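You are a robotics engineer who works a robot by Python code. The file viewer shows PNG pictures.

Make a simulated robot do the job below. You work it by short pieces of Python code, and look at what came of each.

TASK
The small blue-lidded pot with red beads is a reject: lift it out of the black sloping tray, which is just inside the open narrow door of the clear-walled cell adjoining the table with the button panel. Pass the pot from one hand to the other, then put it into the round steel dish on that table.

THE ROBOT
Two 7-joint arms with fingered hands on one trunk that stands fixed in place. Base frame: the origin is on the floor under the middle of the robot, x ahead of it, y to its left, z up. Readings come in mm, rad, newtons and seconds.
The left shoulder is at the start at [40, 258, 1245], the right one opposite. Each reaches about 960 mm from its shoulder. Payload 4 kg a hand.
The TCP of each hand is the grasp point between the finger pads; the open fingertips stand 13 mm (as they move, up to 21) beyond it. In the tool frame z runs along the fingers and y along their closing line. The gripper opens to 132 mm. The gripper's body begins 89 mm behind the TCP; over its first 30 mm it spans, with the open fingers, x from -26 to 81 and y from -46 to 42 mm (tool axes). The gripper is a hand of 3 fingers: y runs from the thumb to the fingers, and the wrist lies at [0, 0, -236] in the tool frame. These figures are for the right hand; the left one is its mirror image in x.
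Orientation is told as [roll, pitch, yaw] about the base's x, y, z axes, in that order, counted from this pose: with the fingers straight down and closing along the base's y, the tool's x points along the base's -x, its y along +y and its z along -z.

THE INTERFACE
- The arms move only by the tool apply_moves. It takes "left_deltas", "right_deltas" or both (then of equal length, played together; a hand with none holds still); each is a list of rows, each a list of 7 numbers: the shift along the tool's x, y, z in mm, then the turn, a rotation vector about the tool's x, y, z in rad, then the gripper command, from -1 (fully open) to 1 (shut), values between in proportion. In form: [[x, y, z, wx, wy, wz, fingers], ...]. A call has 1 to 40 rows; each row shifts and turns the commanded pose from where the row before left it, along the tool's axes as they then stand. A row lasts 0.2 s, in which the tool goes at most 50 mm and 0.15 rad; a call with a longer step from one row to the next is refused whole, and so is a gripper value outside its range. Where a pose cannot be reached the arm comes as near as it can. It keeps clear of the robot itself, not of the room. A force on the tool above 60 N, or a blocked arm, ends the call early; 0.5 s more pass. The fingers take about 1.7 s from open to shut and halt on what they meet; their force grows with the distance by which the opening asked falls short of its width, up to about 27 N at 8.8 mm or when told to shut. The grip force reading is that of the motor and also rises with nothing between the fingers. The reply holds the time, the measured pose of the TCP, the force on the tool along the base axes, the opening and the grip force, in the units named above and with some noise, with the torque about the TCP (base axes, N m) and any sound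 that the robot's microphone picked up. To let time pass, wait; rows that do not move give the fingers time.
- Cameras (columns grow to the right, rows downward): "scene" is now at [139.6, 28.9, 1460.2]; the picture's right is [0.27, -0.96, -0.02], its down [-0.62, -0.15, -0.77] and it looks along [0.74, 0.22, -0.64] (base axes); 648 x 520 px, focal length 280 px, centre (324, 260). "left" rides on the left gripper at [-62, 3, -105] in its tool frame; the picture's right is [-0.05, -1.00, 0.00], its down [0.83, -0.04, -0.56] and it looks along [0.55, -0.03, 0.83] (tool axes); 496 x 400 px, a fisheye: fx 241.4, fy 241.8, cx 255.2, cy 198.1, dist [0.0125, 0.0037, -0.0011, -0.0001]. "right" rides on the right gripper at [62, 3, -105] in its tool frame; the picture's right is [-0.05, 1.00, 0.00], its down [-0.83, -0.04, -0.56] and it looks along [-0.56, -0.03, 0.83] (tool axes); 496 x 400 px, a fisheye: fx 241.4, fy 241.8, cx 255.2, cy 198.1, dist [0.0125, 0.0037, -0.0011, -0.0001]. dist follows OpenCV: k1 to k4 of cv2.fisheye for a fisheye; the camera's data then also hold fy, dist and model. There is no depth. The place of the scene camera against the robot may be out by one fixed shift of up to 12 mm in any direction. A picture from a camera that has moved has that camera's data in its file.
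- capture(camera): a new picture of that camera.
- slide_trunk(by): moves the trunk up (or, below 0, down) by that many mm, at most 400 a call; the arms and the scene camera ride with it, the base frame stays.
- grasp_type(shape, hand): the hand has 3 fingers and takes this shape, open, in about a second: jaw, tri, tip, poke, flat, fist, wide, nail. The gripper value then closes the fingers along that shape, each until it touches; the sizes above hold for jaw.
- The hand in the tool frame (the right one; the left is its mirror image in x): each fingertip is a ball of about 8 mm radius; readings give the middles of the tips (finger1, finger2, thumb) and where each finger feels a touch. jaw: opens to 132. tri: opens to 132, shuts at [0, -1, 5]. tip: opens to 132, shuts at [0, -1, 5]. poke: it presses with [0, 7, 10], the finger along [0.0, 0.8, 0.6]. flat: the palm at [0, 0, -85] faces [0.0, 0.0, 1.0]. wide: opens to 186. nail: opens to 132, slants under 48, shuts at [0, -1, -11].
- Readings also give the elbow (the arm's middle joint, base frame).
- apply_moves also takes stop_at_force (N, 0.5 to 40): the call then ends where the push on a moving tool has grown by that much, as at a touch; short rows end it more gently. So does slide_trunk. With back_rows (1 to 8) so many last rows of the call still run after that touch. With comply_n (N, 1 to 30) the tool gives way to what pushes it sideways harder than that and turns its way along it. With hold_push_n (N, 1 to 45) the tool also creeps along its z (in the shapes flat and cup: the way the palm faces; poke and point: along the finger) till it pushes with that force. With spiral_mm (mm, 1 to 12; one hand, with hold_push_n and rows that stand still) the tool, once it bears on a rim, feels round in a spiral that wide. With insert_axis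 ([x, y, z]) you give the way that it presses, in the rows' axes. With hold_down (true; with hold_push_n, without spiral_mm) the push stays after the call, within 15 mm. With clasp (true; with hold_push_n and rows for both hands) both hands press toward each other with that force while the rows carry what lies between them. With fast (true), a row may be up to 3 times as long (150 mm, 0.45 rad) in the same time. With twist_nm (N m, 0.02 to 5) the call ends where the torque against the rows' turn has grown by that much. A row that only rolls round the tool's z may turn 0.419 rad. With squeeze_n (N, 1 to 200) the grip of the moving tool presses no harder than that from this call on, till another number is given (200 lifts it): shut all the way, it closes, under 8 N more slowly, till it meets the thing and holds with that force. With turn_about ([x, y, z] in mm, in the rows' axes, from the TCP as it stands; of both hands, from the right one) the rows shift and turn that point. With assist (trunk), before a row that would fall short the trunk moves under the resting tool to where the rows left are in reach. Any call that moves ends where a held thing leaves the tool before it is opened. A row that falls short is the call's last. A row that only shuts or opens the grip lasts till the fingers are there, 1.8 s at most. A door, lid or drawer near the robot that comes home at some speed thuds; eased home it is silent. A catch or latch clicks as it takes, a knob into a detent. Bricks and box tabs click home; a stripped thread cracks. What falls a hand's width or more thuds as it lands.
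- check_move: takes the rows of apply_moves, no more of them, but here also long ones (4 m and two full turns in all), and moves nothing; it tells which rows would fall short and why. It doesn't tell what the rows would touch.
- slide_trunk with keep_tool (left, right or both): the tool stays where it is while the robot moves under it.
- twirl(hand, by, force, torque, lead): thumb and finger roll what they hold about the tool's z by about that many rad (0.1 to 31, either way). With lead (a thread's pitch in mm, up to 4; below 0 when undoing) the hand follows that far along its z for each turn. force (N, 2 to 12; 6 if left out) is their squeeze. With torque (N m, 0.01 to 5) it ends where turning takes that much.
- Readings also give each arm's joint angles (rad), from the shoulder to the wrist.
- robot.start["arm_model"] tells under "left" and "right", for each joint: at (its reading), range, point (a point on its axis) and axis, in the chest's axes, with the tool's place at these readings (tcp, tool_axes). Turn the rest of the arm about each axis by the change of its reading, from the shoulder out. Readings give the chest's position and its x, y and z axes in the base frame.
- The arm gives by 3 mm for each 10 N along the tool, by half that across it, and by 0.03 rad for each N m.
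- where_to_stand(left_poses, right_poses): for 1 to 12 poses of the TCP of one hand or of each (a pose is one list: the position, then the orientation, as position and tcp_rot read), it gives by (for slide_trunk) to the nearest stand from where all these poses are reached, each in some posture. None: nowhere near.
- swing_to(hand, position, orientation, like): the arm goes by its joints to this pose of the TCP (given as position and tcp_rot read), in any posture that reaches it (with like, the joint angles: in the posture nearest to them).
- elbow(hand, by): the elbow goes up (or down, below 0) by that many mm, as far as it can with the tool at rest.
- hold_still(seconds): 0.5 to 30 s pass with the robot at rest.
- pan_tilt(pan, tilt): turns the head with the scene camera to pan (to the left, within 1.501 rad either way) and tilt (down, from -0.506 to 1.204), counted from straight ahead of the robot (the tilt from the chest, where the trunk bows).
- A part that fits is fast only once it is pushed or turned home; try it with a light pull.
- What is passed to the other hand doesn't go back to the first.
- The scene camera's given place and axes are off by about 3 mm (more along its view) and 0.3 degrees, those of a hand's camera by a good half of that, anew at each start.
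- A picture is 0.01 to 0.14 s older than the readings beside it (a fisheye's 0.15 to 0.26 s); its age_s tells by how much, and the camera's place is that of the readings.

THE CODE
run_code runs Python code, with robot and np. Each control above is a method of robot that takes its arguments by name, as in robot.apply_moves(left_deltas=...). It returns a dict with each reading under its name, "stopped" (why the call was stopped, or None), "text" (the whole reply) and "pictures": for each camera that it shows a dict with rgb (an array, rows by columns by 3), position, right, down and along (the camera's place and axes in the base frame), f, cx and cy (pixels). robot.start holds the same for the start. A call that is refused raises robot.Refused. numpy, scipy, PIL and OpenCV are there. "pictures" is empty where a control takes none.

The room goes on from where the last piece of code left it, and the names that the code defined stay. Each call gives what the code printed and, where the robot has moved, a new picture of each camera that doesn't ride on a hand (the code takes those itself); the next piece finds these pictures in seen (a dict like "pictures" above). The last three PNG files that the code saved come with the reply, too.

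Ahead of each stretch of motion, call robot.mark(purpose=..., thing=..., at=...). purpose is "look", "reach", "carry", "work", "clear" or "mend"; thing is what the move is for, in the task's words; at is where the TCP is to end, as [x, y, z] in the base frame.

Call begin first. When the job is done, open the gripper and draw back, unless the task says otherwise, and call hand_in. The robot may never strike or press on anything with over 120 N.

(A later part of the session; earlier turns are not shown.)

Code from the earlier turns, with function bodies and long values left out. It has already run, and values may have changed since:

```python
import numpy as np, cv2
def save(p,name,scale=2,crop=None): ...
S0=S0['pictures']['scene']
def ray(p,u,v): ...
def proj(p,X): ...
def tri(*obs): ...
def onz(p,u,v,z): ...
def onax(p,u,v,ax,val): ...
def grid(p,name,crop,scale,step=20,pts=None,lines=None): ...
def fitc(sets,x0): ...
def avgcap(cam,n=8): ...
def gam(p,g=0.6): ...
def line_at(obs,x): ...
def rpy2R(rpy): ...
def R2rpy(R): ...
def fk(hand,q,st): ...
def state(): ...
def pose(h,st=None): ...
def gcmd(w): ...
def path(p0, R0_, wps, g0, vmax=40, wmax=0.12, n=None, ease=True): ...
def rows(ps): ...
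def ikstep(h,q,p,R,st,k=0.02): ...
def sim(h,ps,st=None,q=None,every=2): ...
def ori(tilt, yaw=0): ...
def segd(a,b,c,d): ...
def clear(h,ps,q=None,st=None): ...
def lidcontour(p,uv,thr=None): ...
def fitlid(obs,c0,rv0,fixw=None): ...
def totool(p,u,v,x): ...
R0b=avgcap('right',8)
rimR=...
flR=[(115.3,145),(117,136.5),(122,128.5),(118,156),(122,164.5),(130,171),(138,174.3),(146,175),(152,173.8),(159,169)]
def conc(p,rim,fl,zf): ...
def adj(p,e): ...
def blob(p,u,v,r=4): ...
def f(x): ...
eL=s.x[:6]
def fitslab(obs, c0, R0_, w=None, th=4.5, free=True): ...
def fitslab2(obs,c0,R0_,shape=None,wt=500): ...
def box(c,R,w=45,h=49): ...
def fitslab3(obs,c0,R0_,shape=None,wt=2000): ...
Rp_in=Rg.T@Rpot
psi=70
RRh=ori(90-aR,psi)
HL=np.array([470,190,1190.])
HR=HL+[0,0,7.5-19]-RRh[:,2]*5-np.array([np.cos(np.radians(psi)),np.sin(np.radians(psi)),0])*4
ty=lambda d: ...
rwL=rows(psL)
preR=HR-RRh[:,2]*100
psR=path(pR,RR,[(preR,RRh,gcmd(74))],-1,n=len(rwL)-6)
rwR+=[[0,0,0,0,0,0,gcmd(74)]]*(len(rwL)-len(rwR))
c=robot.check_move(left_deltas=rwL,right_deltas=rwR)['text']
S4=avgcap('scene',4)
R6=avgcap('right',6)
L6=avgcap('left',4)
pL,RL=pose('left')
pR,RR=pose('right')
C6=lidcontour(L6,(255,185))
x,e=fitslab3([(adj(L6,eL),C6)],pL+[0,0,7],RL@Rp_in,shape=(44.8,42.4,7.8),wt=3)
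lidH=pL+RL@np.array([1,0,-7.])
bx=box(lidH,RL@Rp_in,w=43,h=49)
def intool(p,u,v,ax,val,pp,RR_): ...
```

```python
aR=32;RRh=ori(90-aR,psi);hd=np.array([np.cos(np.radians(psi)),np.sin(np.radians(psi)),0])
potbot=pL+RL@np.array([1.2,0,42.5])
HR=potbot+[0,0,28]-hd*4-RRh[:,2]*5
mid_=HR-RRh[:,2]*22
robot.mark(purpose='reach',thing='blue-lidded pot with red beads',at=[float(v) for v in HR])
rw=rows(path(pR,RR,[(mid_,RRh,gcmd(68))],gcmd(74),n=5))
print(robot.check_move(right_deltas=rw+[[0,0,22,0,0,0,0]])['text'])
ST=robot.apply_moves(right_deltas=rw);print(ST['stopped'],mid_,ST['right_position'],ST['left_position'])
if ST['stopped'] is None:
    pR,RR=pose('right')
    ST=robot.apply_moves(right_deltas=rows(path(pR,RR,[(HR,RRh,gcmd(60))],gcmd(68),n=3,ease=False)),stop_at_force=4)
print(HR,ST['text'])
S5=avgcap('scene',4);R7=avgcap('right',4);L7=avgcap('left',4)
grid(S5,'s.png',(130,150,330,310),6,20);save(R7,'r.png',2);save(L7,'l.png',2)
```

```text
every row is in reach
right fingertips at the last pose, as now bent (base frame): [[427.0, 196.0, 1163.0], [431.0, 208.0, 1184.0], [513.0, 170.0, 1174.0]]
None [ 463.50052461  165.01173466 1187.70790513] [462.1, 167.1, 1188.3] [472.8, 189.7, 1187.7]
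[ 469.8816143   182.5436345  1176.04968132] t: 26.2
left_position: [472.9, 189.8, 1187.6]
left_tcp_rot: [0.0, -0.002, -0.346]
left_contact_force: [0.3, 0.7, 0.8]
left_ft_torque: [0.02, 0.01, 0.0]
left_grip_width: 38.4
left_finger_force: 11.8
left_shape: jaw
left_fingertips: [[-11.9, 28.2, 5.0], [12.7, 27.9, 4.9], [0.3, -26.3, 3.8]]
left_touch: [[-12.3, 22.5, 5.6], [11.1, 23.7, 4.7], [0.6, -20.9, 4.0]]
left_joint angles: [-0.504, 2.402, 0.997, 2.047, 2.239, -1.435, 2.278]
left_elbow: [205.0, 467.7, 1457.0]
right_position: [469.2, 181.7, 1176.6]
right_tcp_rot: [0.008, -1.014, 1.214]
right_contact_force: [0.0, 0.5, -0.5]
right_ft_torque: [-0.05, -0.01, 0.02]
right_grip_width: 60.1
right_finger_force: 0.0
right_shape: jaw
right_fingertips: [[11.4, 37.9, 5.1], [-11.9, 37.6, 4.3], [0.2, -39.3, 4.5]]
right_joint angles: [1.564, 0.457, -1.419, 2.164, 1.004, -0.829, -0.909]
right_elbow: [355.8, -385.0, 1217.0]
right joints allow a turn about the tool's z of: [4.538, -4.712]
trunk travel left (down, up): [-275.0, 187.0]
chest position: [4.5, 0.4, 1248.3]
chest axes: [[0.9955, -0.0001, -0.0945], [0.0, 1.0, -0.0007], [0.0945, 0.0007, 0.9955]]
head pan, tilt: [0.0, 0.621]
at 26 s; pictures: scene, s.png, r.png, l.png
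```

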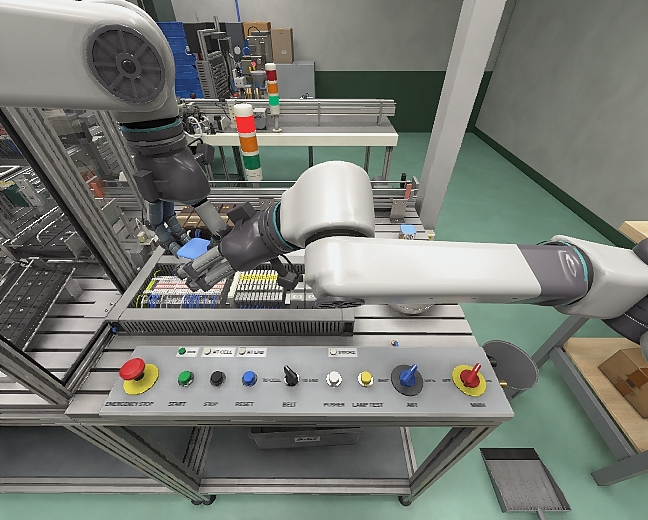

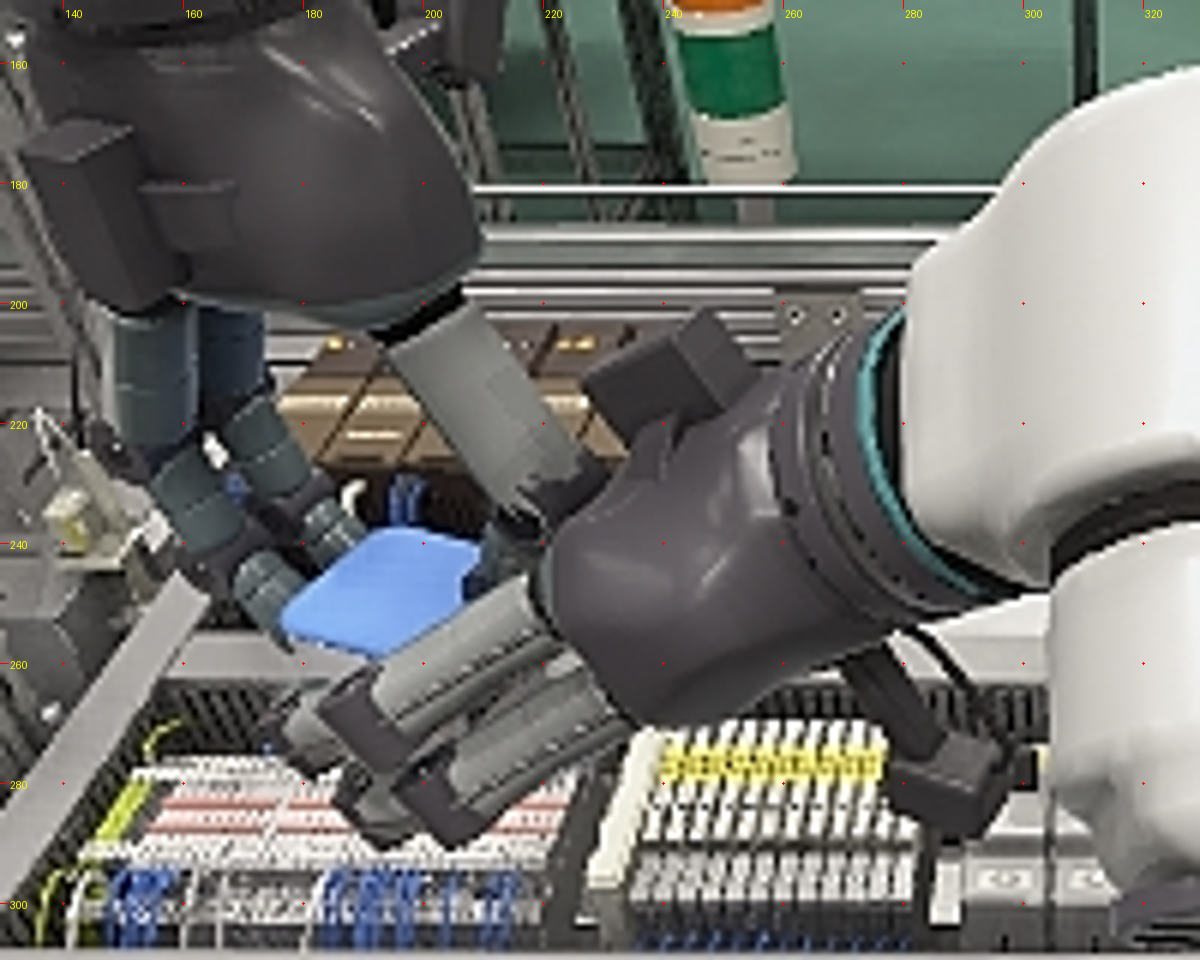

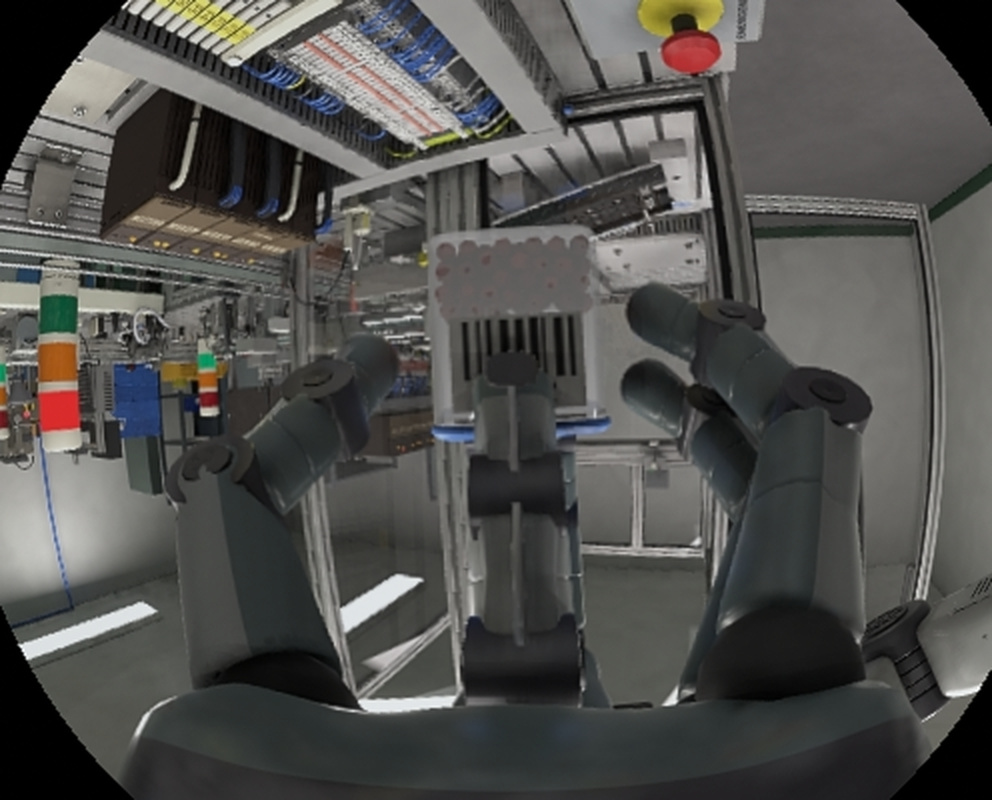

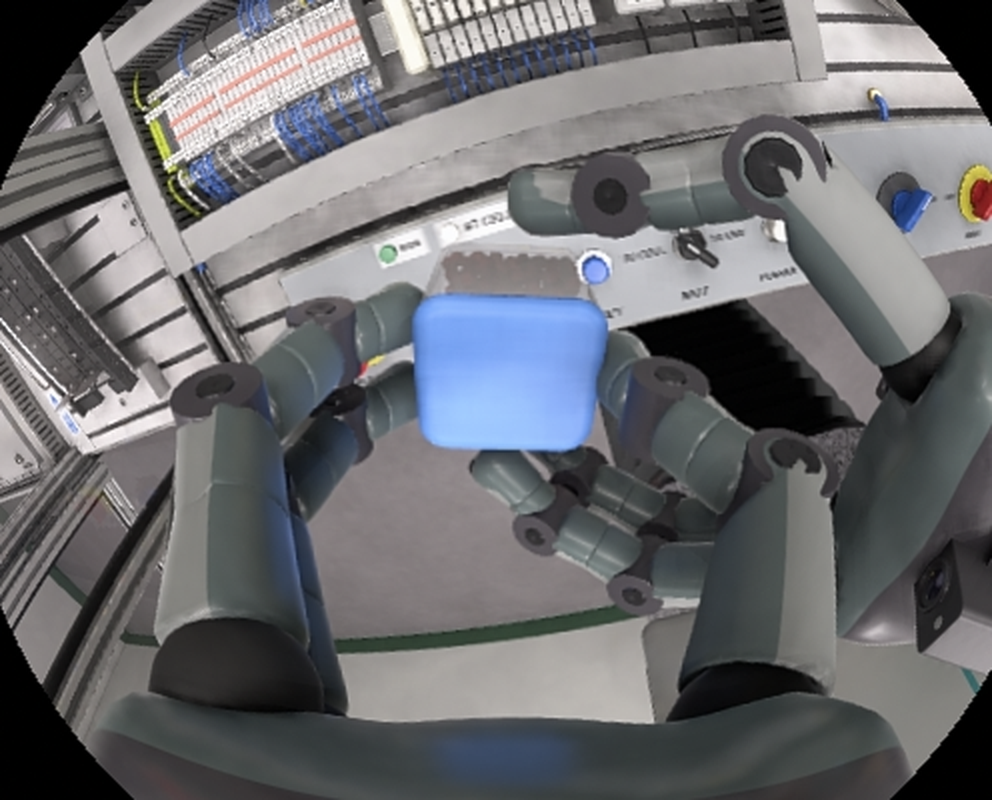

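```python
robot.mark(purpose='reach',thing='blue-lidded pot with red beads',at=[470.3,184,1176])
ST=robot.apply_moves(right_deltas=[[-0.8,0.6,2.0,0,0,0,gcmd(52)],[0,0,0,0,0,0,1],[0,0,0,0,0,0,1]],squeeze_n=12);print(ST['text'])
R8=avgcap('right',4);L8=avgcap('left',4);save(R8,'r.png',2);save(L8,'l.png',2)
```

```text
t: 27.9
left_position: [473.1, 189.7, 1187.7]
left_tcp_rot: [0.0, -0.002, -0.346]
left_contact_force: [1.4, -0.3, 0.0]
left_mean force: [0.66, -0.14, 0.13]
left_ft_torque: [-0.03, -0.01, 0.01]
left_grip_width: 38.4
left_finger_force: 11.5
left_shape: jaw
left_fingertips: [[-11.9, 28.2, 5.0], [12.7, 27.9, 4.9], [0.3, -26.3, 3.8]]
left_touch: [[-11.2, 22.9, 4.9], [10.8, 23.2, 5.2], [0.0, -20.6, 4.2]]
left_joint angles: [-0.506, 2.402, 0.997, 2.047, 2.239, -1.435, 2.278]
left_elbow: [205.0, 467.7, 1457.0]
right_position: [469.6, 183.1, 1174.9]
right_tcp_rot: [0.008, -1.014, 1.214]
right_contact_force: [-0.3, 0.4, 0.2]
right_mean force: [-0.53, 0.38, -0.12]
right_ft_torque: [0.02, -0.01, 0.0]
right_grip_width: 38.2
right_finger_force: 11.7
right_shape: jaw
right_fingertips: [[12.1, 27.3, 4.6], [-11.9, 28.8, 4.9], [0.6, -26.8, 4.1]]
right_touch: [[11.0, 22.9, 4.3], [-12.1, 22.1, 5.4], [0.5, -20.5, 4.0]]
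right_joint angles: [1.562, 0.452, -1.421, 2.159, 1.0, -0.829, -0.908]
right_elbow: [357.5, -376.7, 1216.3]
right joints allow a turn about the tool's z of: [4.538, -4.712]
trunk travel left (down, up): [-275.0, 187.0]
chest position: [4.5, 0.4, 1248.3]
chest axes: [[0.9955, -0.0001, -0.0945], [0.0, 1.0, -0.0007], [0.0945, 0.0007, 0.9955]]
head pan, tilt: [0.0, 0.621]
at 28 s; pictures: scene, r.png, l.png
```

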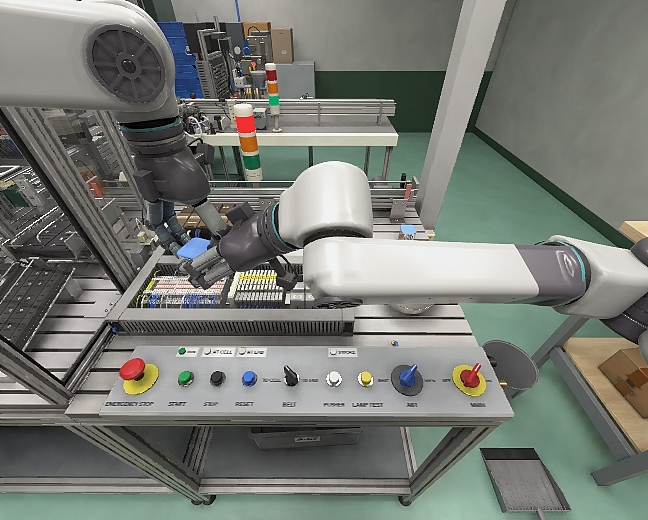

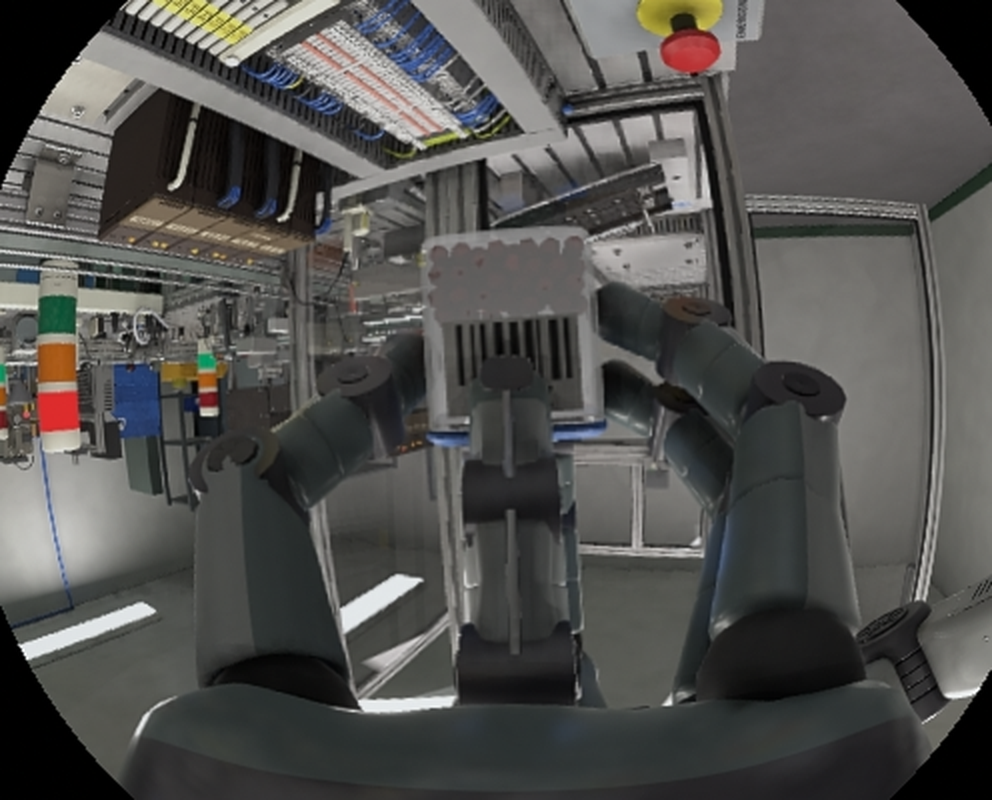

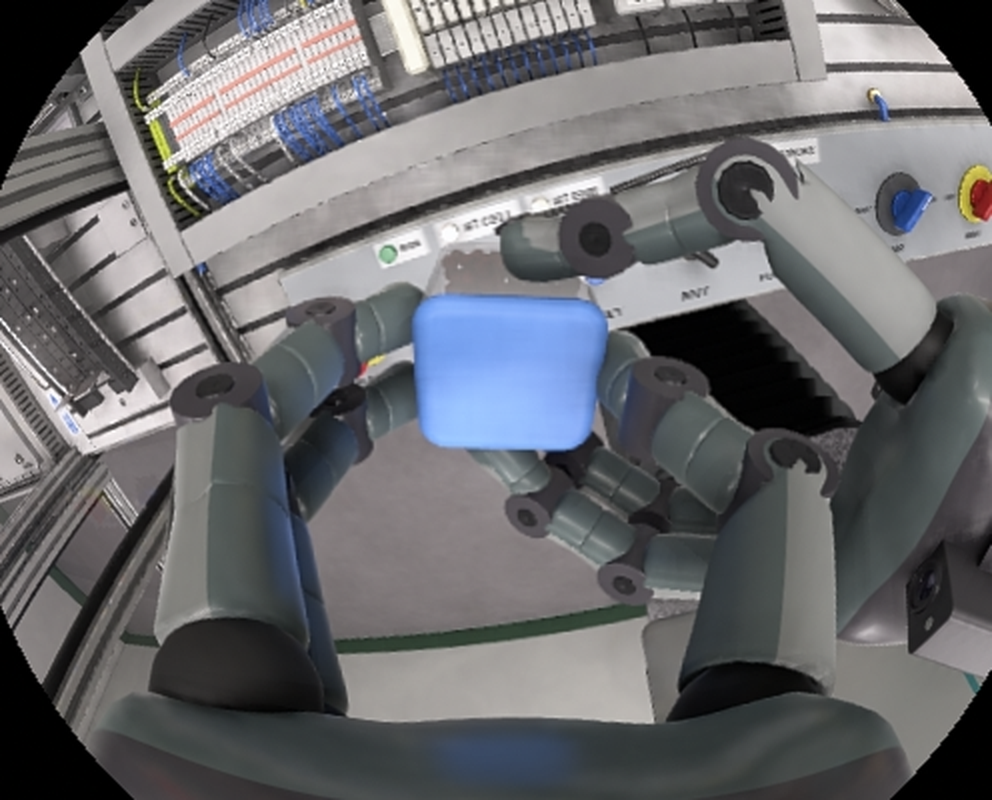

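```python
pL,RL=pose('left');pR,RR=pose('right')
potbot=pL+RL@np.array([1.2,0,42.5]);pb_inR=RR.T@(potbot-pR);Rpot_inR=RR.T@RL@Rp_in;print(pb_inR)
g=gcmd(53)
rw=[[0,0,0,0,0,0,g],[0,1.5,-8,0,0,0,g],[0,1.5,-14,0,0,0,g],[2,8,-16,0,0,0,g],[6,20,-16,0,0,0,gcmd(58)],[10,28,-12,0,0,0,gcmd(68)],[10,26,-8,0,0,0,gcmd(78)],[6,14,-3,0,0,0,gcmd(85)]]
end=pL+RL@np.array(rw)[:,:3].sum(0);print(end)
c=robot.check_move(left_deltas=rw)['text'];print(c)
if 'every row is in reach' in c:
    robot.mark(purpose='clear',thing='blue-lidded pot with red beads',at=[float(v) for v in end])
    ST=robot.apply_moves(left_deltas=rw);print(ST['text'])
    R9=avgcap('right',4);S6=avgcap('scene',4);pR,RR=pose('right')
    Rp=RR@Rpot_inR;bx=box(pR+RR@pb_inR+Rp[:,2]*49,Rp,w=42,h=49)
    grid(R9,'r.png',(170,90,340,250),6,20,lines=bx);grid(S6,'s.png',(130,150,330,310),6,20,lines=bx)
```

```text
[21.30795349 -0.03522924 21.97497654]
[ 474.54476066  294.41582369 1264.63184605]
every row is in reach
left fingertips at the last pose, as now bent (base frame): [[493.0, 317.0, 1262.0], [470.0, 325.0, 1262.0], [463.0, 269.0, 1263.0]]
t: 31.4
left_position: [473.4, 295.0, 1268.3]
left_tcp_rot: [0.0, -0.002, -0.346]
left_contact_force: [0.2, 0.0, -0.2]
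left_ft_torque: [0.01, 0.01, 0.01]
left_grip_width: 83.2
left_finger_force: 0.1
left_shape: jaw
left_fingertips: [[-11.8, 50.3, 5.7], [11.9, 50.4, 6.7], [-0.8, -50.9, 4.1]]
left_joint angles: [-0.375, 2.232, 0.969, 1.923, 2.251, -1.686, 2.077]
left_elbow: [157.5, 512.5, 1442.9]
right_position: [469.8, 183.5, 1174.9]
right_tcp_rot: [0.009, -1.011, 1.215]
right_contact_force: [-0.2, 0.6, 0.6]
right_ft_torque: [0.01, -0.02, 0.0]
right_grip_width: 38.6
right_finger_force: 11.9
right_shape: jaw
right_fingertips: [[12.1, 27.3, 4.6], [-11.9, 28.8, 4.9], [0.6, -26.8, 4.1]]
right_touch: [[10.8, 20.6, 4.4], [-12.2, 22.1, 5.5], [0.3, -19.8, 4.1]]
right_joint angles: [1.56, 0.454, -1.421, 2.159, 1.0, -0.827, -0.908]
right_elbow: [357.5, -376.7, 1216.3]
left joints allow a turn about the tool's z of: [5.236, -1.047]
trunk travel left (down, up): [-275.0, 187.0]
chest position: [4.0, 0.8, 1248.5]
chest axes: [[0.9956, -0.0001, -0.0938], [0.0, 1.0, -0.0011], [0.0938, 0.0011, 0.9956]]
head pan, tilt: [0.0, 0.621]
at 31 s; pictures: scene, r.png, s.png
```

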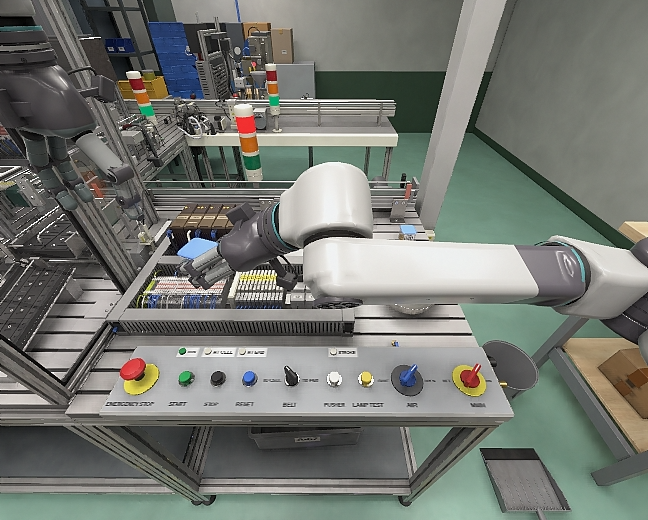

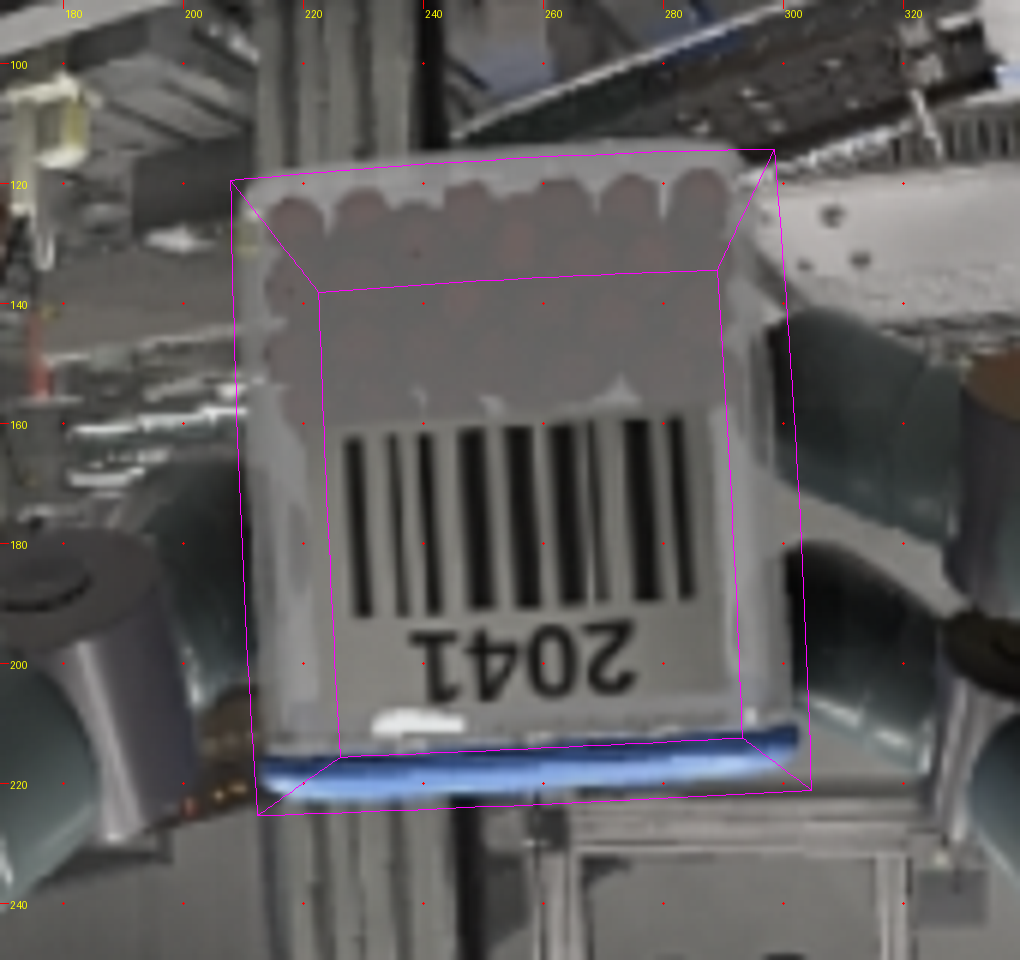

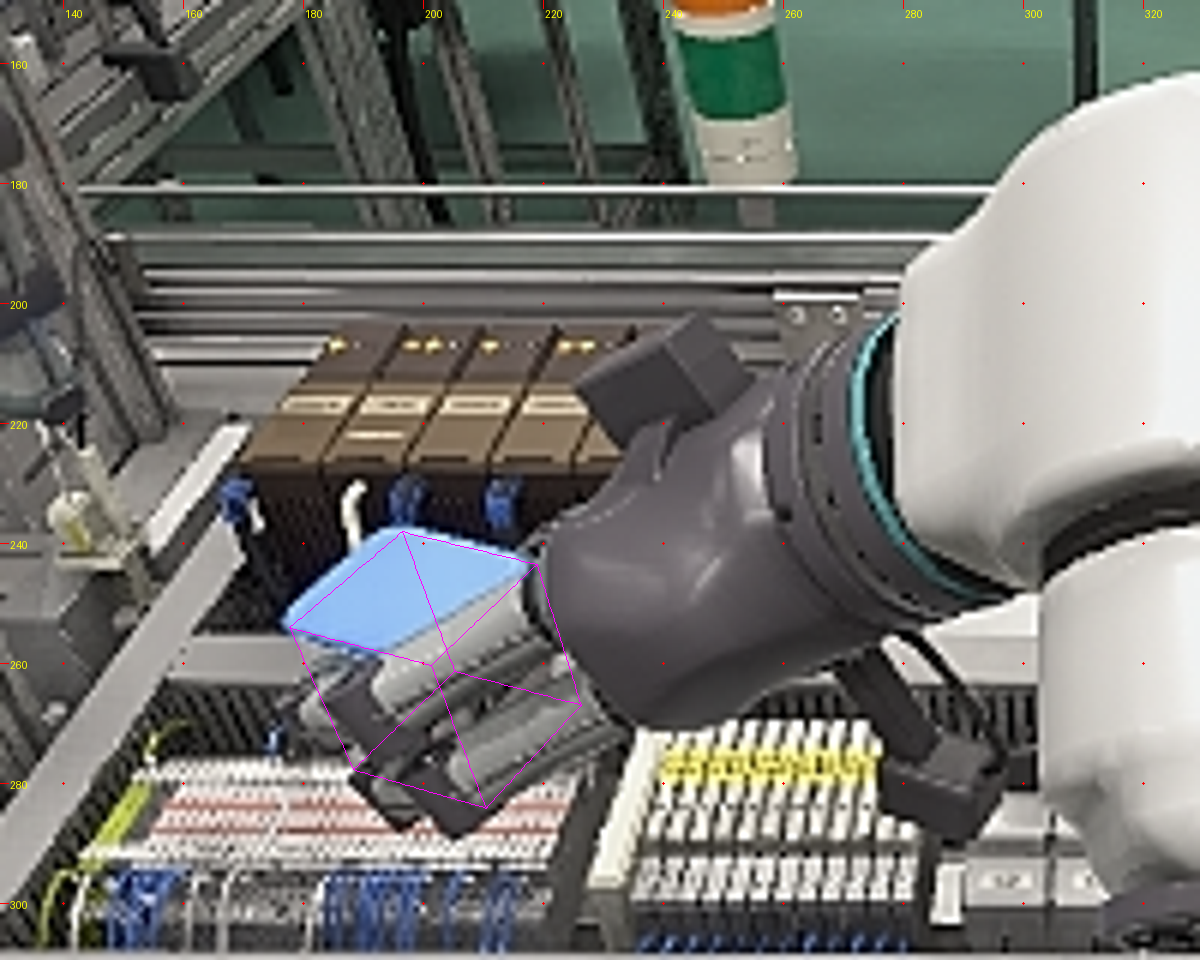

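```python
print('table right edge',[onz(S4,u,v,900) for u,v in[(466,320),(474,340)]],onz(S0,553,365,900),onz(S0,520,270,900))
print('panel corners',onz(S4,482,347,925),onz(S4,511,416,915))
grid(S4,'a.png',(360,250,440,330),10,10,lines=[(np.array([637+76*np.cos(t),-214+76*np.sin(t),932]),np.array([637+76*np.cos(t+.2),-214+76*np.sin(t+.2),932])) for t in np.arange(0,6.3,.2)])
psi2=66;Rd=ori(90-32.5,psi2);hd2=np.array([np.cos(np.radians(psi2)),np.sin(np.radians(psi2)),0]);lat=-Rd[:,1]
dish=np.array([639,-215,902.])
pb=dish+hd2*15+lat*5
Pd=pb-Rd@pb_inR;above=Pd+[0,0,65];print(pb,Pd)
ps=path(pR,RR,[([545,0,1140],ori(58,68),1),([618,-160,1065],Rd,1),(above,Rd,1)],1,vmax=42)
q=sim('right',ps,every=3)
T,Rc,P,Ax=fk('right',ST['right_joint angles'],ST);print('now J6 axis',Ax[5].round(2),P[5].round())
q2,_=ikstep('right',q,Pd,Rd,ST);T,Rc,P,Ax=fk('right',q2,ST);print('end J6 axis',Ax[5].round(2),P[5].round(),P[4].round())
rw=rows(ps);a=np.array(rw);print(len(a),np.linalg.norm(a[:,:3],axis=1).max())
print(robot.check_move(right_deltas=rw+rows([(above,Rd,1),(Pd,Rd,1)]))['text'])
```

```text
table right edge [array([ 561.6, -345.7,  900. ]), array([ 505.6, -342.6,  900. ])] [ 567.5 -342.3  900. ] [ 880.5 -350.   900. ]
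panel corners [ 472.2 -337.4  925. ] [ 338.8 -336.5  915. ]
[ 649.66877693 -203.33050135  902.        ] [ 646.7549651  -209.78841549  931.778092  ]
0 [ 470.  184. 1175.] q [ 1.56  0.44 -1.42  2.14  1.   -0.83 -0.92] elb [ 359. -377. 1217.] wr [ 402.   -5. 1300.] 0.0
3 [ 495.  121. 1165.] q [ 1.53  0.62 -1.4   2.2   1.1  -0.77 -1.05] elb [ 333. -431. 1213.] wr [ 425.  -66. 1290.] 0.0
6 [ 534.   27. 1146.] q [ 1.51  0.86 -1.38  2.21  1.34 -0.7  -1.34] elb [ 284. -496. 1214.] wr [ 460. -159. 1271.] 0.0
9 [ 574.  -68. 1120.] q [ 1.46  1.03 -1.33  2.13  1.63 -0.68 -1.7 ] elb [ 238. -535. 1213.] wr [ 496. -252. 1246.] 0.0
12 [ 613. -151. 1074.] q [ 1.36  1.1  -1.27  1.97  1.87 -0.71 -2.06] elb [ 214. -549. 1201.] wr [ 532. -333. 1201.] 0.0
15 [ 643. -204. 1006.] q [ 1.21  1.07 -1.19  1.76  2.   -0.75 -2.36] elb [ 214. -544. 1173.] wr [ 562. -386. 1133.] 0.0
16 [ 647. -210.  997.] q [ 1.17  1.06 -1.16  1.73  2.   -0.77 -2.39] elb [ 215. -542. 1167.] wr [ 566. -392. 1124.] 0.0
now J6 axis [0.85 0.04 0.52] [ 398.   -8. 1303.]
end J6 axis [ 0.36 -0.64 -0.68] [ 566. -392. 1059.] [ 332. -491. 1122.]
16 35.53942931008958
every row is in reach
right fingertips at the last pose, as now bent (base frame): [[623.0, -202.0, 920.0], [627.0, -190.0, 941.0], [674.0, -219.0, 931.0]]
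at 31 s; pictures: scene, a.png
```

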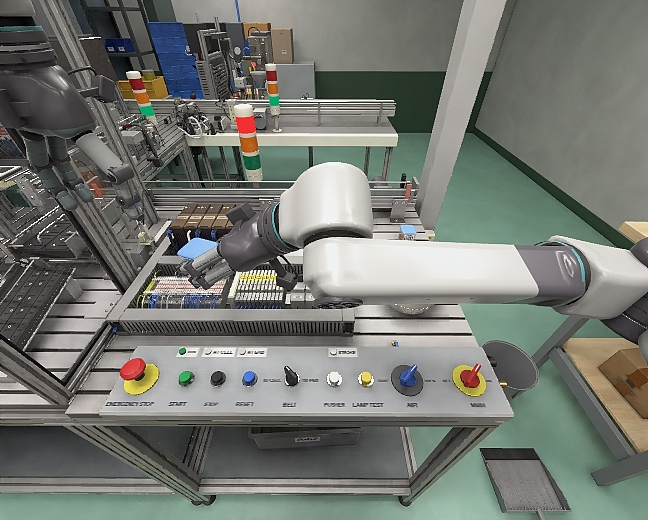

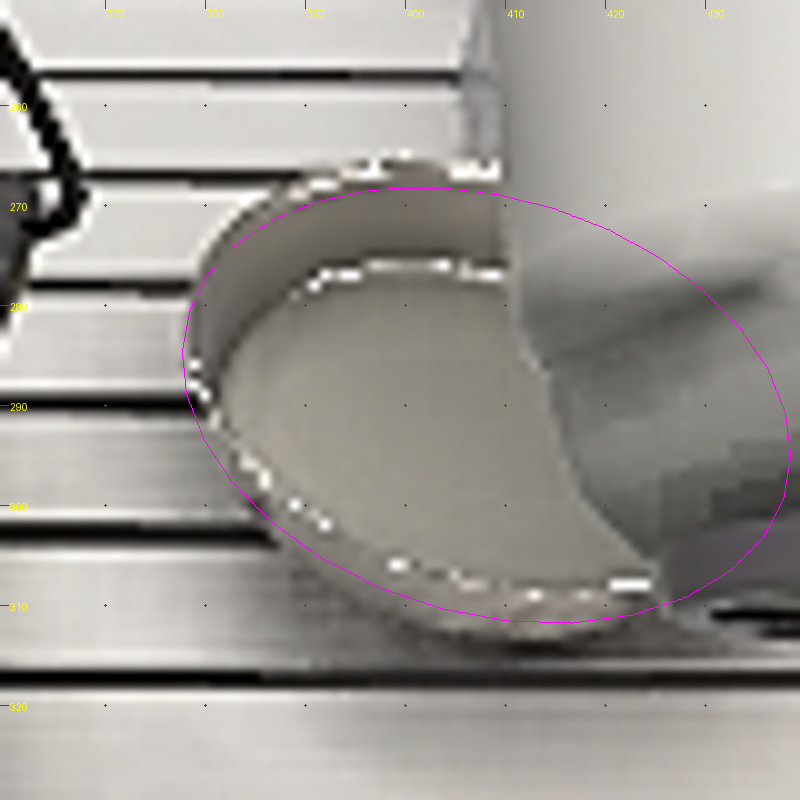

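```python
robot.mark(purpose='carry',thing='blue-lidded pot with red beads to the round steel dish',at=[float(v) for v in Pd])
ST=robot.apply_moves(right_deltas=rw);print(ST['stopped'],[(k,ST[k]) for k in ST if k.startswith('right')])
R10=avgcap('right',6);S7=avgcap('scene',4);pR,RR=pose('right')
circ=lambda c,r:[(np.array(c)+[r*np.cos(t),r*np.sin(t),0],np.array(c)+[r*np.cos(t+.2),r*np.sin(t+.2),0]) for t in np.arange(0,6.3,.2)]
grid(R10,'r.png',(60,0,440,240),3,20,lines=circ([637,-214,932],76)+circ([637,-214,903],64));grid(S7,'s.png',(350,200,550,400),5,20)
```

```text
None [('right_position', [647.6, -210.8, 997.4]), ('right_tcp_rot', [-0.009, -1.005, 1.163]), ('right_contact_force', [0.4, -0.6, -0.1]), ('right_ft_torque', [0.05, -0.03, 0.01]), ('right_grip_width', 38.5), ('right_finger_force', 12.0), ('right_shape', 'jaw'), ('right_fingertips', [[12.1, 27.3, 4.6], [-11.9, 28.8, 4.9], [0.6, -26.8, 4.1]]), ('right_touch', [[10.4, 20.6, 4.6], [-11.8, 21.9, 5.8], [-0.1, -19.9, 4.1]]), ('right_joint angles', [1.272, 1.087, -1.283, 1.737, 2.073, -0.728, -2.431]), ('right_elbow', [215.9, -545.8, 1185.6]), ("right joints allow a turn about the tool's z of", [5.934, -0.524])]
at 36 s; pictures: scene, r.png, s.png
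```

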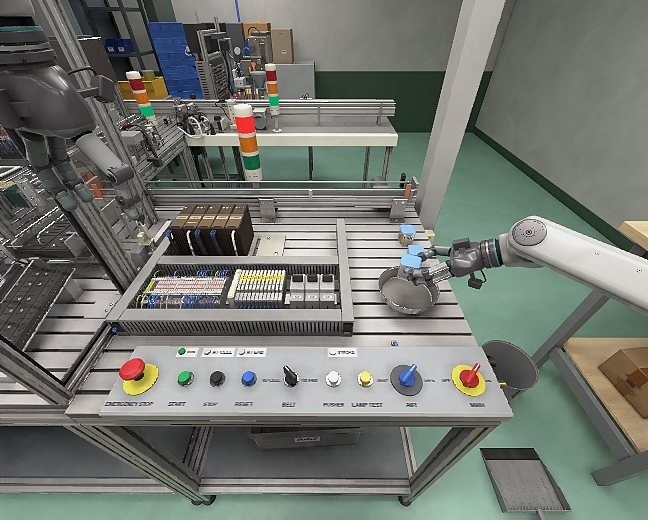

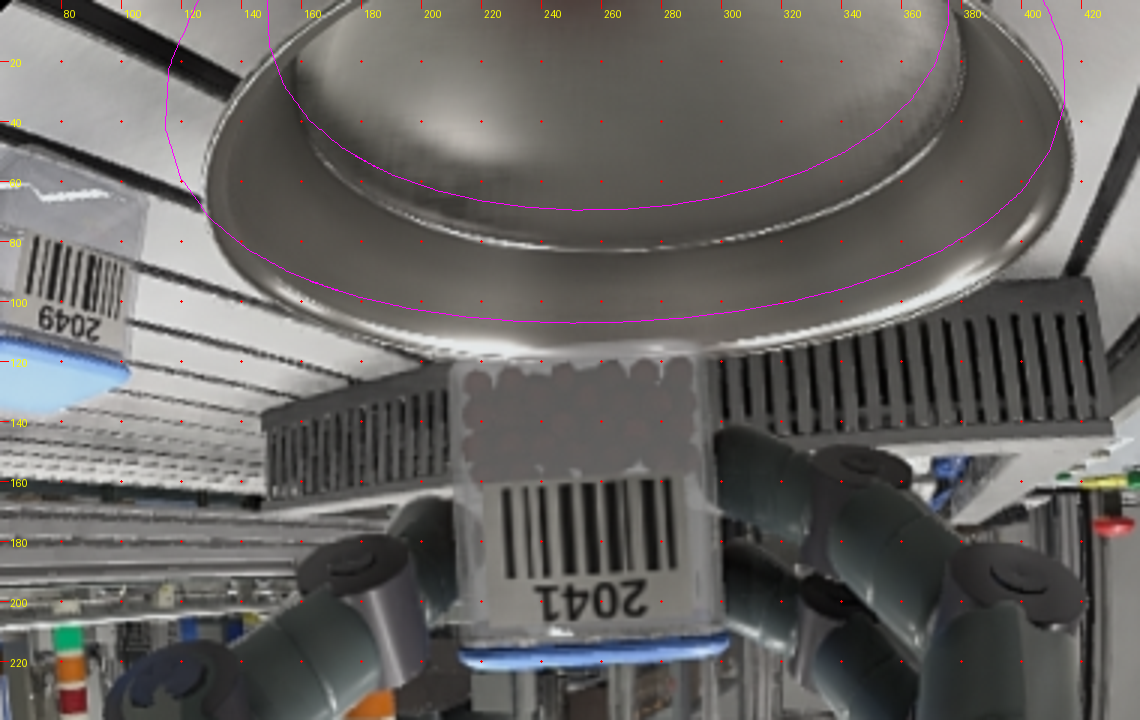

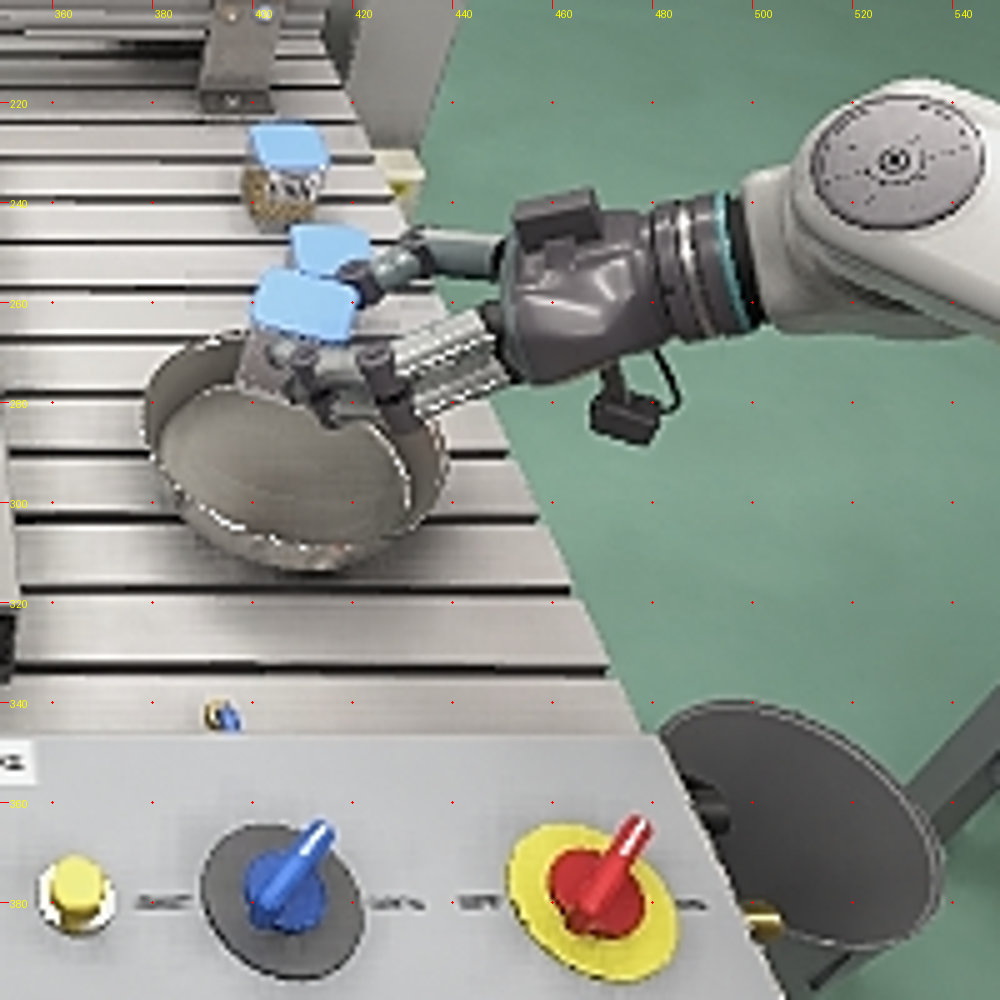

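```python
rim10=[(175,1),(150,18),(135,36),(127.5,60),(131,78),(145,95),(165,107),(190,114.5),(205,117),(305,117.5),(330,114.5),(360,107),(390,93),(409,75),(417.5,55),(414,35),(402,15),(390,2)]
fl10=[(158,25),(161,40),(170,54),(185,66),(210,76),(240,81.5),(270,83),(300,80.5),(330,73),(355,61),(372,45),(380,28),(380.5,12)]
print('rim',fitc([(R10,rim10),(R0b,rimR)],[635,-212,940,75]))
print('ring',fitc([(R10,fl10),(R0b,flR)],[635,-212,910,62]))
grid(gam(R10,.8),'r.png',(100,0,430,150),4,10)
Rp=RR@Rpot_inR
print('other pot bottom edge',[onz(R10,u,v,900) for u,v in[(62,50),(107,66)]])
```

```text
rim (array([ 634.5, -207.9,  943. ,   74.3]), np.float64(1.31))
ring (array([ 634. , -209.3,  915.3,   61.5]), np.float64(1.06))
other pot bottom edge [array([ 756.5, -277.1,  900. ]), array([ 757.3, -236.8,  900. ])]
at 36 s; pictures: r.png
```

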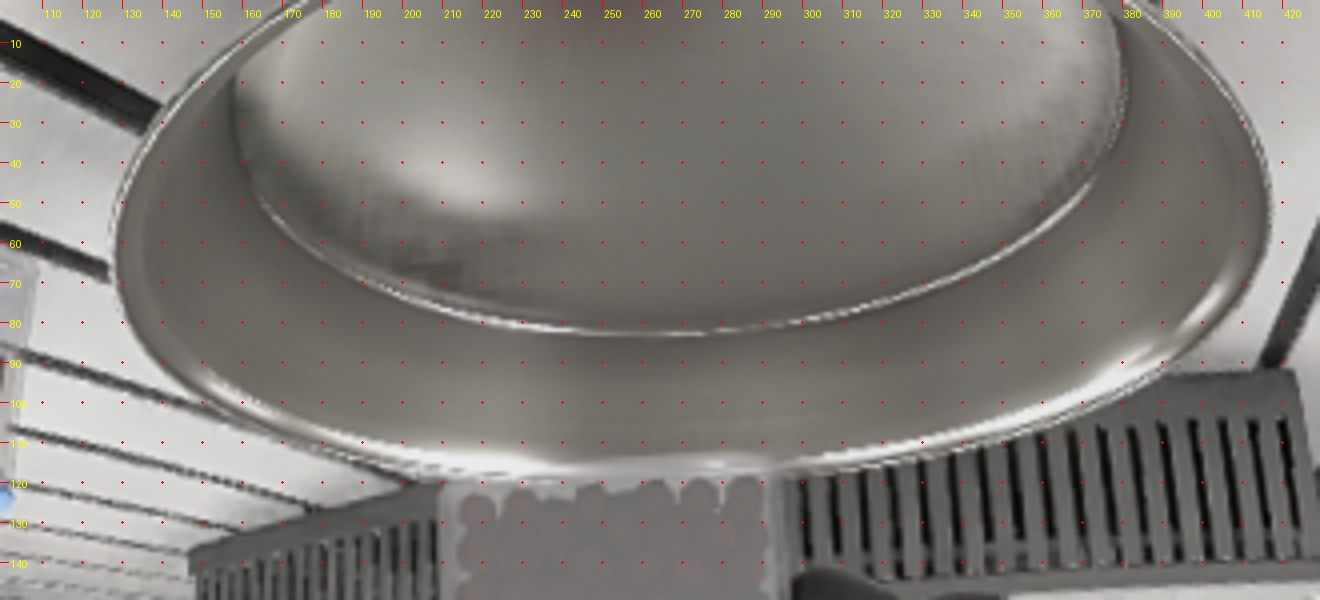

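```python
dish=np.array([634.5,-208.5,913.]);pb=dish+hd2*15+lat*5;Pd=pb-Rd@pb_inR
robot.mark(purpose='carry',thing='blue-lidded pot with red beads into the round steel dish',at=[float(v) for v in Pd])
ST=robot.apply_moves(right_deltas=rows(path(pR,RR,[(Pd+[0,0,12],Rd,1)],1,n=4)));print(ST['stopped'],Pd,ST['right_position'],ST['right_contact_force'])
if ST['stopped'] is None:
    pR,RR=pose('right');d=RR.T@np.array([0,0,-2.5])
    ST=robot.apply_moves(right_deltas=[[*map(float,d),0,0,0,1]]*10,stop_at_force=2)
print(ST['text'])
R11=avgcap('right',4);S8=avgcap('scene',4);save(R11,'r.png',2);grid(S8,'s.png',(360,220,510,340),7,20)
```

```text
None [ 642.2549651  -203.28841549  942.778092  ] [643.7, -203.3, 955.5] [0.3, 0.2, 0.0]
t: 38.5
left_position: [471.6, 293.1, 1267.1]
left_tcp_rot: [0.002, 0.0, -0.346]
left_contact_force: [-0.6, 0.9, 0.2]
left_ft_torque: [0.02, -0.02, -0.03]
left_grip_width: 83.2
left_finger_force: 0.1
left_shape: jaw
left_fingertips: [[-11.8, 50.3, 5.7], [11.9, 50.4, 6.7], [-0.8, -50.9, 4.1]]
left_joint angles: [-0.374, 2.231, 0.969, 1.927, 2.251, -1.686, 2.079]
left_elbow: [160.1, 510.6, 1443.2]
right_position: [642.8, -204.0, 947.8]
right_tcp_rot: [0.008, -1.003, 1.14]
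right_contact_force: [-0.5, 0.8, 0.7]
right_ft_torque: [0.03, 0.05, -0.03]
right_grip_width: 38.5
right_finger_force: 12.0
right_shape: jaw
right_fingertips: [[12.1, 27.3, 4.6], [-11.9, 27.1, 5.1], [0.6, -26.8, 4.1]]
right_touch: [[11.3, 20.3, 4.2], [-12.2, 21.7, 4.6], [-0.1, -21.1, 4.0]]
right_joint angles: [1.185, 1.056, -1.285, 1.714, 2.053, -0.667, -2.471]
right_elbow: [217.9, -540.3, 1163.9]
right joints allow a turn about the tool's z of: [5.934, -0.524]
trunk travel left (down, up): [-275.0, 187.0]
chest position: [4.8, -0.2, 1248.8]
chest axes: [[0.9956, 0.0, -0.0939], [0.0, 1.0, 0.0002], [0.0939, -0.0002, 0.9956]]
head pan, tilt: [0.0, 0.621]
stopped in row 6 (right hand): the force on the tool changed by as much as was asked; the commanded pose now lies on the row's line, as far along as the tool got
at 38 s; pictures: scene, r.png, s.png
```

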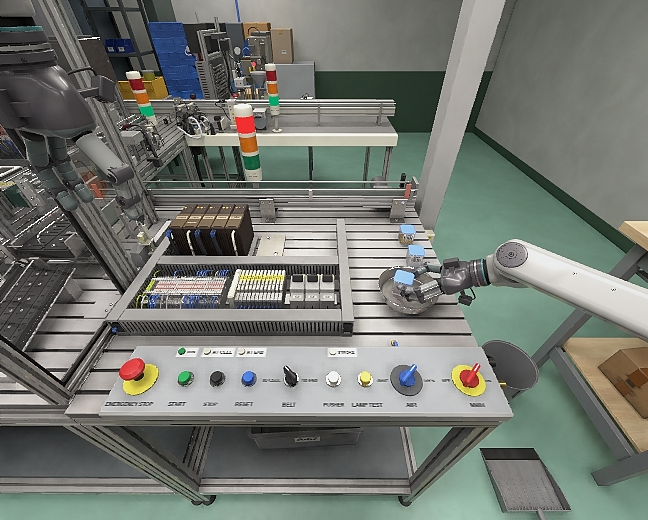

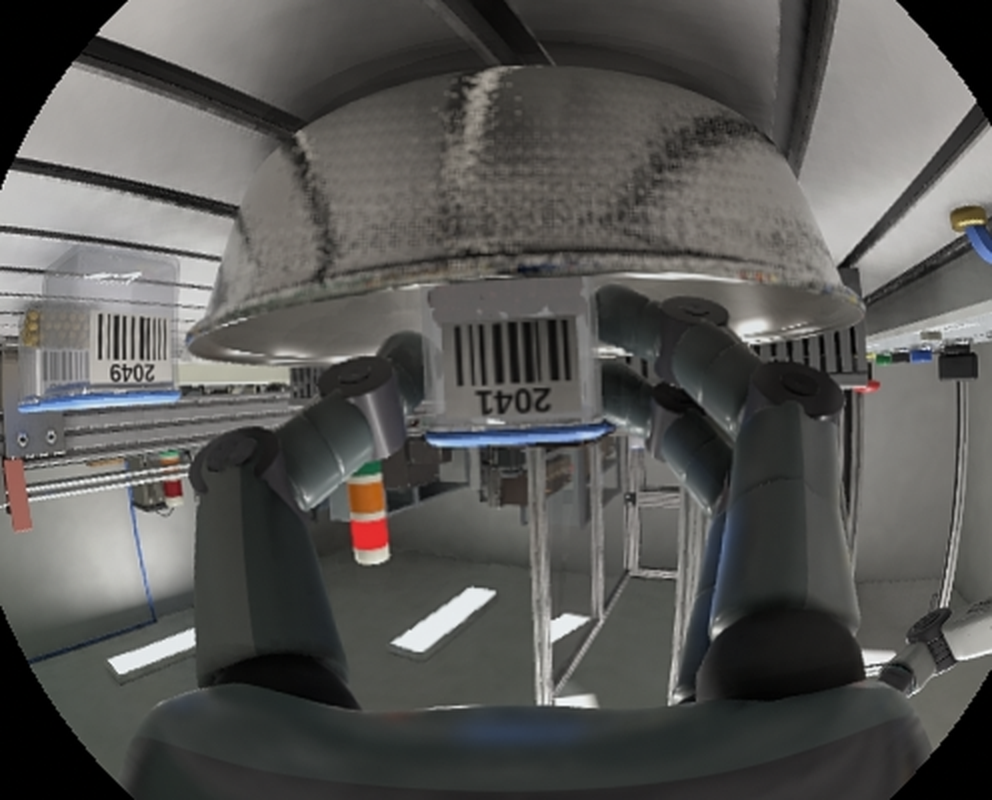

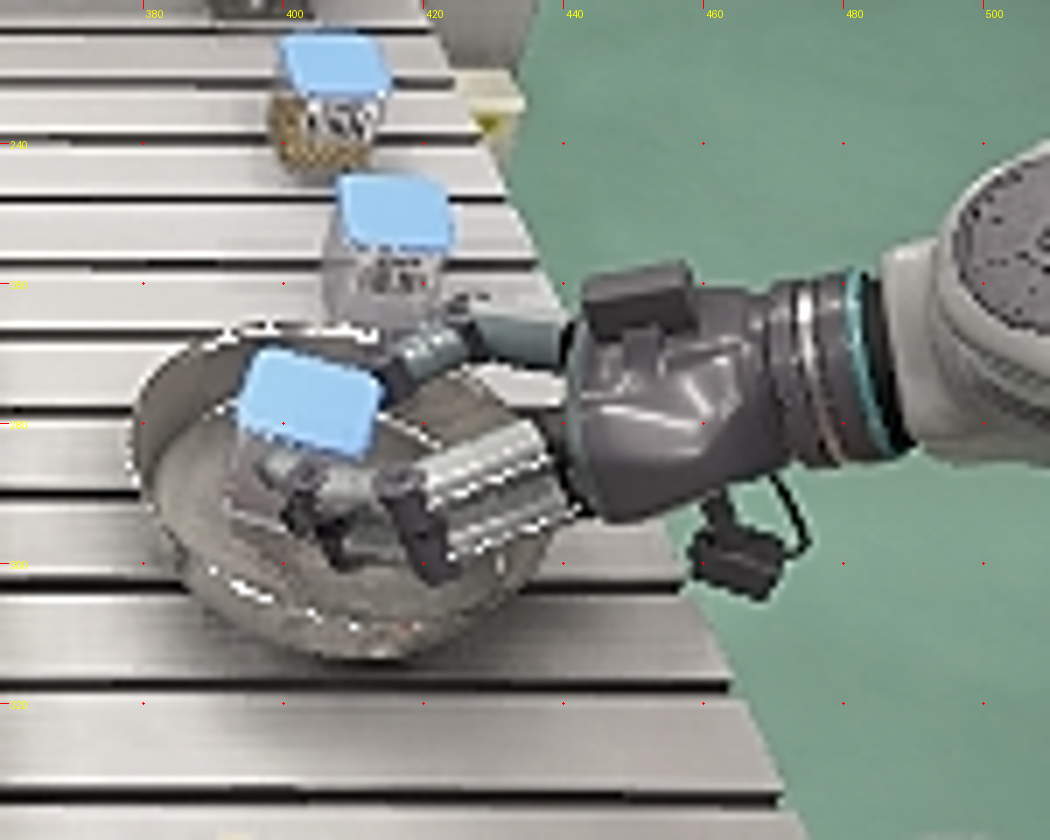

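```python
pR,RR=pose('right')
rim11=[(94,173),(100,163),(120,151),(160,138),(215,129),(270,126),(330,129),(380,135),(415,144),(432,157)]
bot11=[(150,63),(180,47),(220,36.5),(265,33),(310,38),(350,50),(380,65)]
def zat(p,u,v,r):
    o,d=ray(p,u,v);a=d[:2]@d[:2];b=2*d[:2]@(o[:2]-dish[:2]);c=(o[:2]-dish[:2])@(o[:2]-dish[:2])-r*r
    D=b*b-4*a*c
    return None if D<0 else round(float(o[2]+d[2]*(-b-np.sqrt(D))/2/a),1)
print('rim z',[zat(R11,u,v,74.5) for u,v in rim11])
for r_ in (61,64): print('bottom z',[zat(R11,u,v,r_) for u,v in bot11])
print('pot bottom',pR+RR@pb_inR)
Rp=RR@Rpot_inR;grid(R11,'r.png',(170,90,340,250),6,20,lines=box(pR+RR@pb_inR+Rp[:,2]*49,Rp,w=42,h=49))
```

```text
rim z [944.1, 942.4, 941.6, 941.2, 941.2, 941.5, 942.0, 942.4, 943.1, 945.2]
bottom z [909.9, 910.8, 911.7, 912.4, 913.1, 913.7, 912.7]
bottom z [913.5, 913.5, 914.1, 914.7, 915.5, 916.4, 916.7]
pot bottom [ 645.62366089 -197.51944851  918.01814128]
at 38 s; pictures: r.png
```

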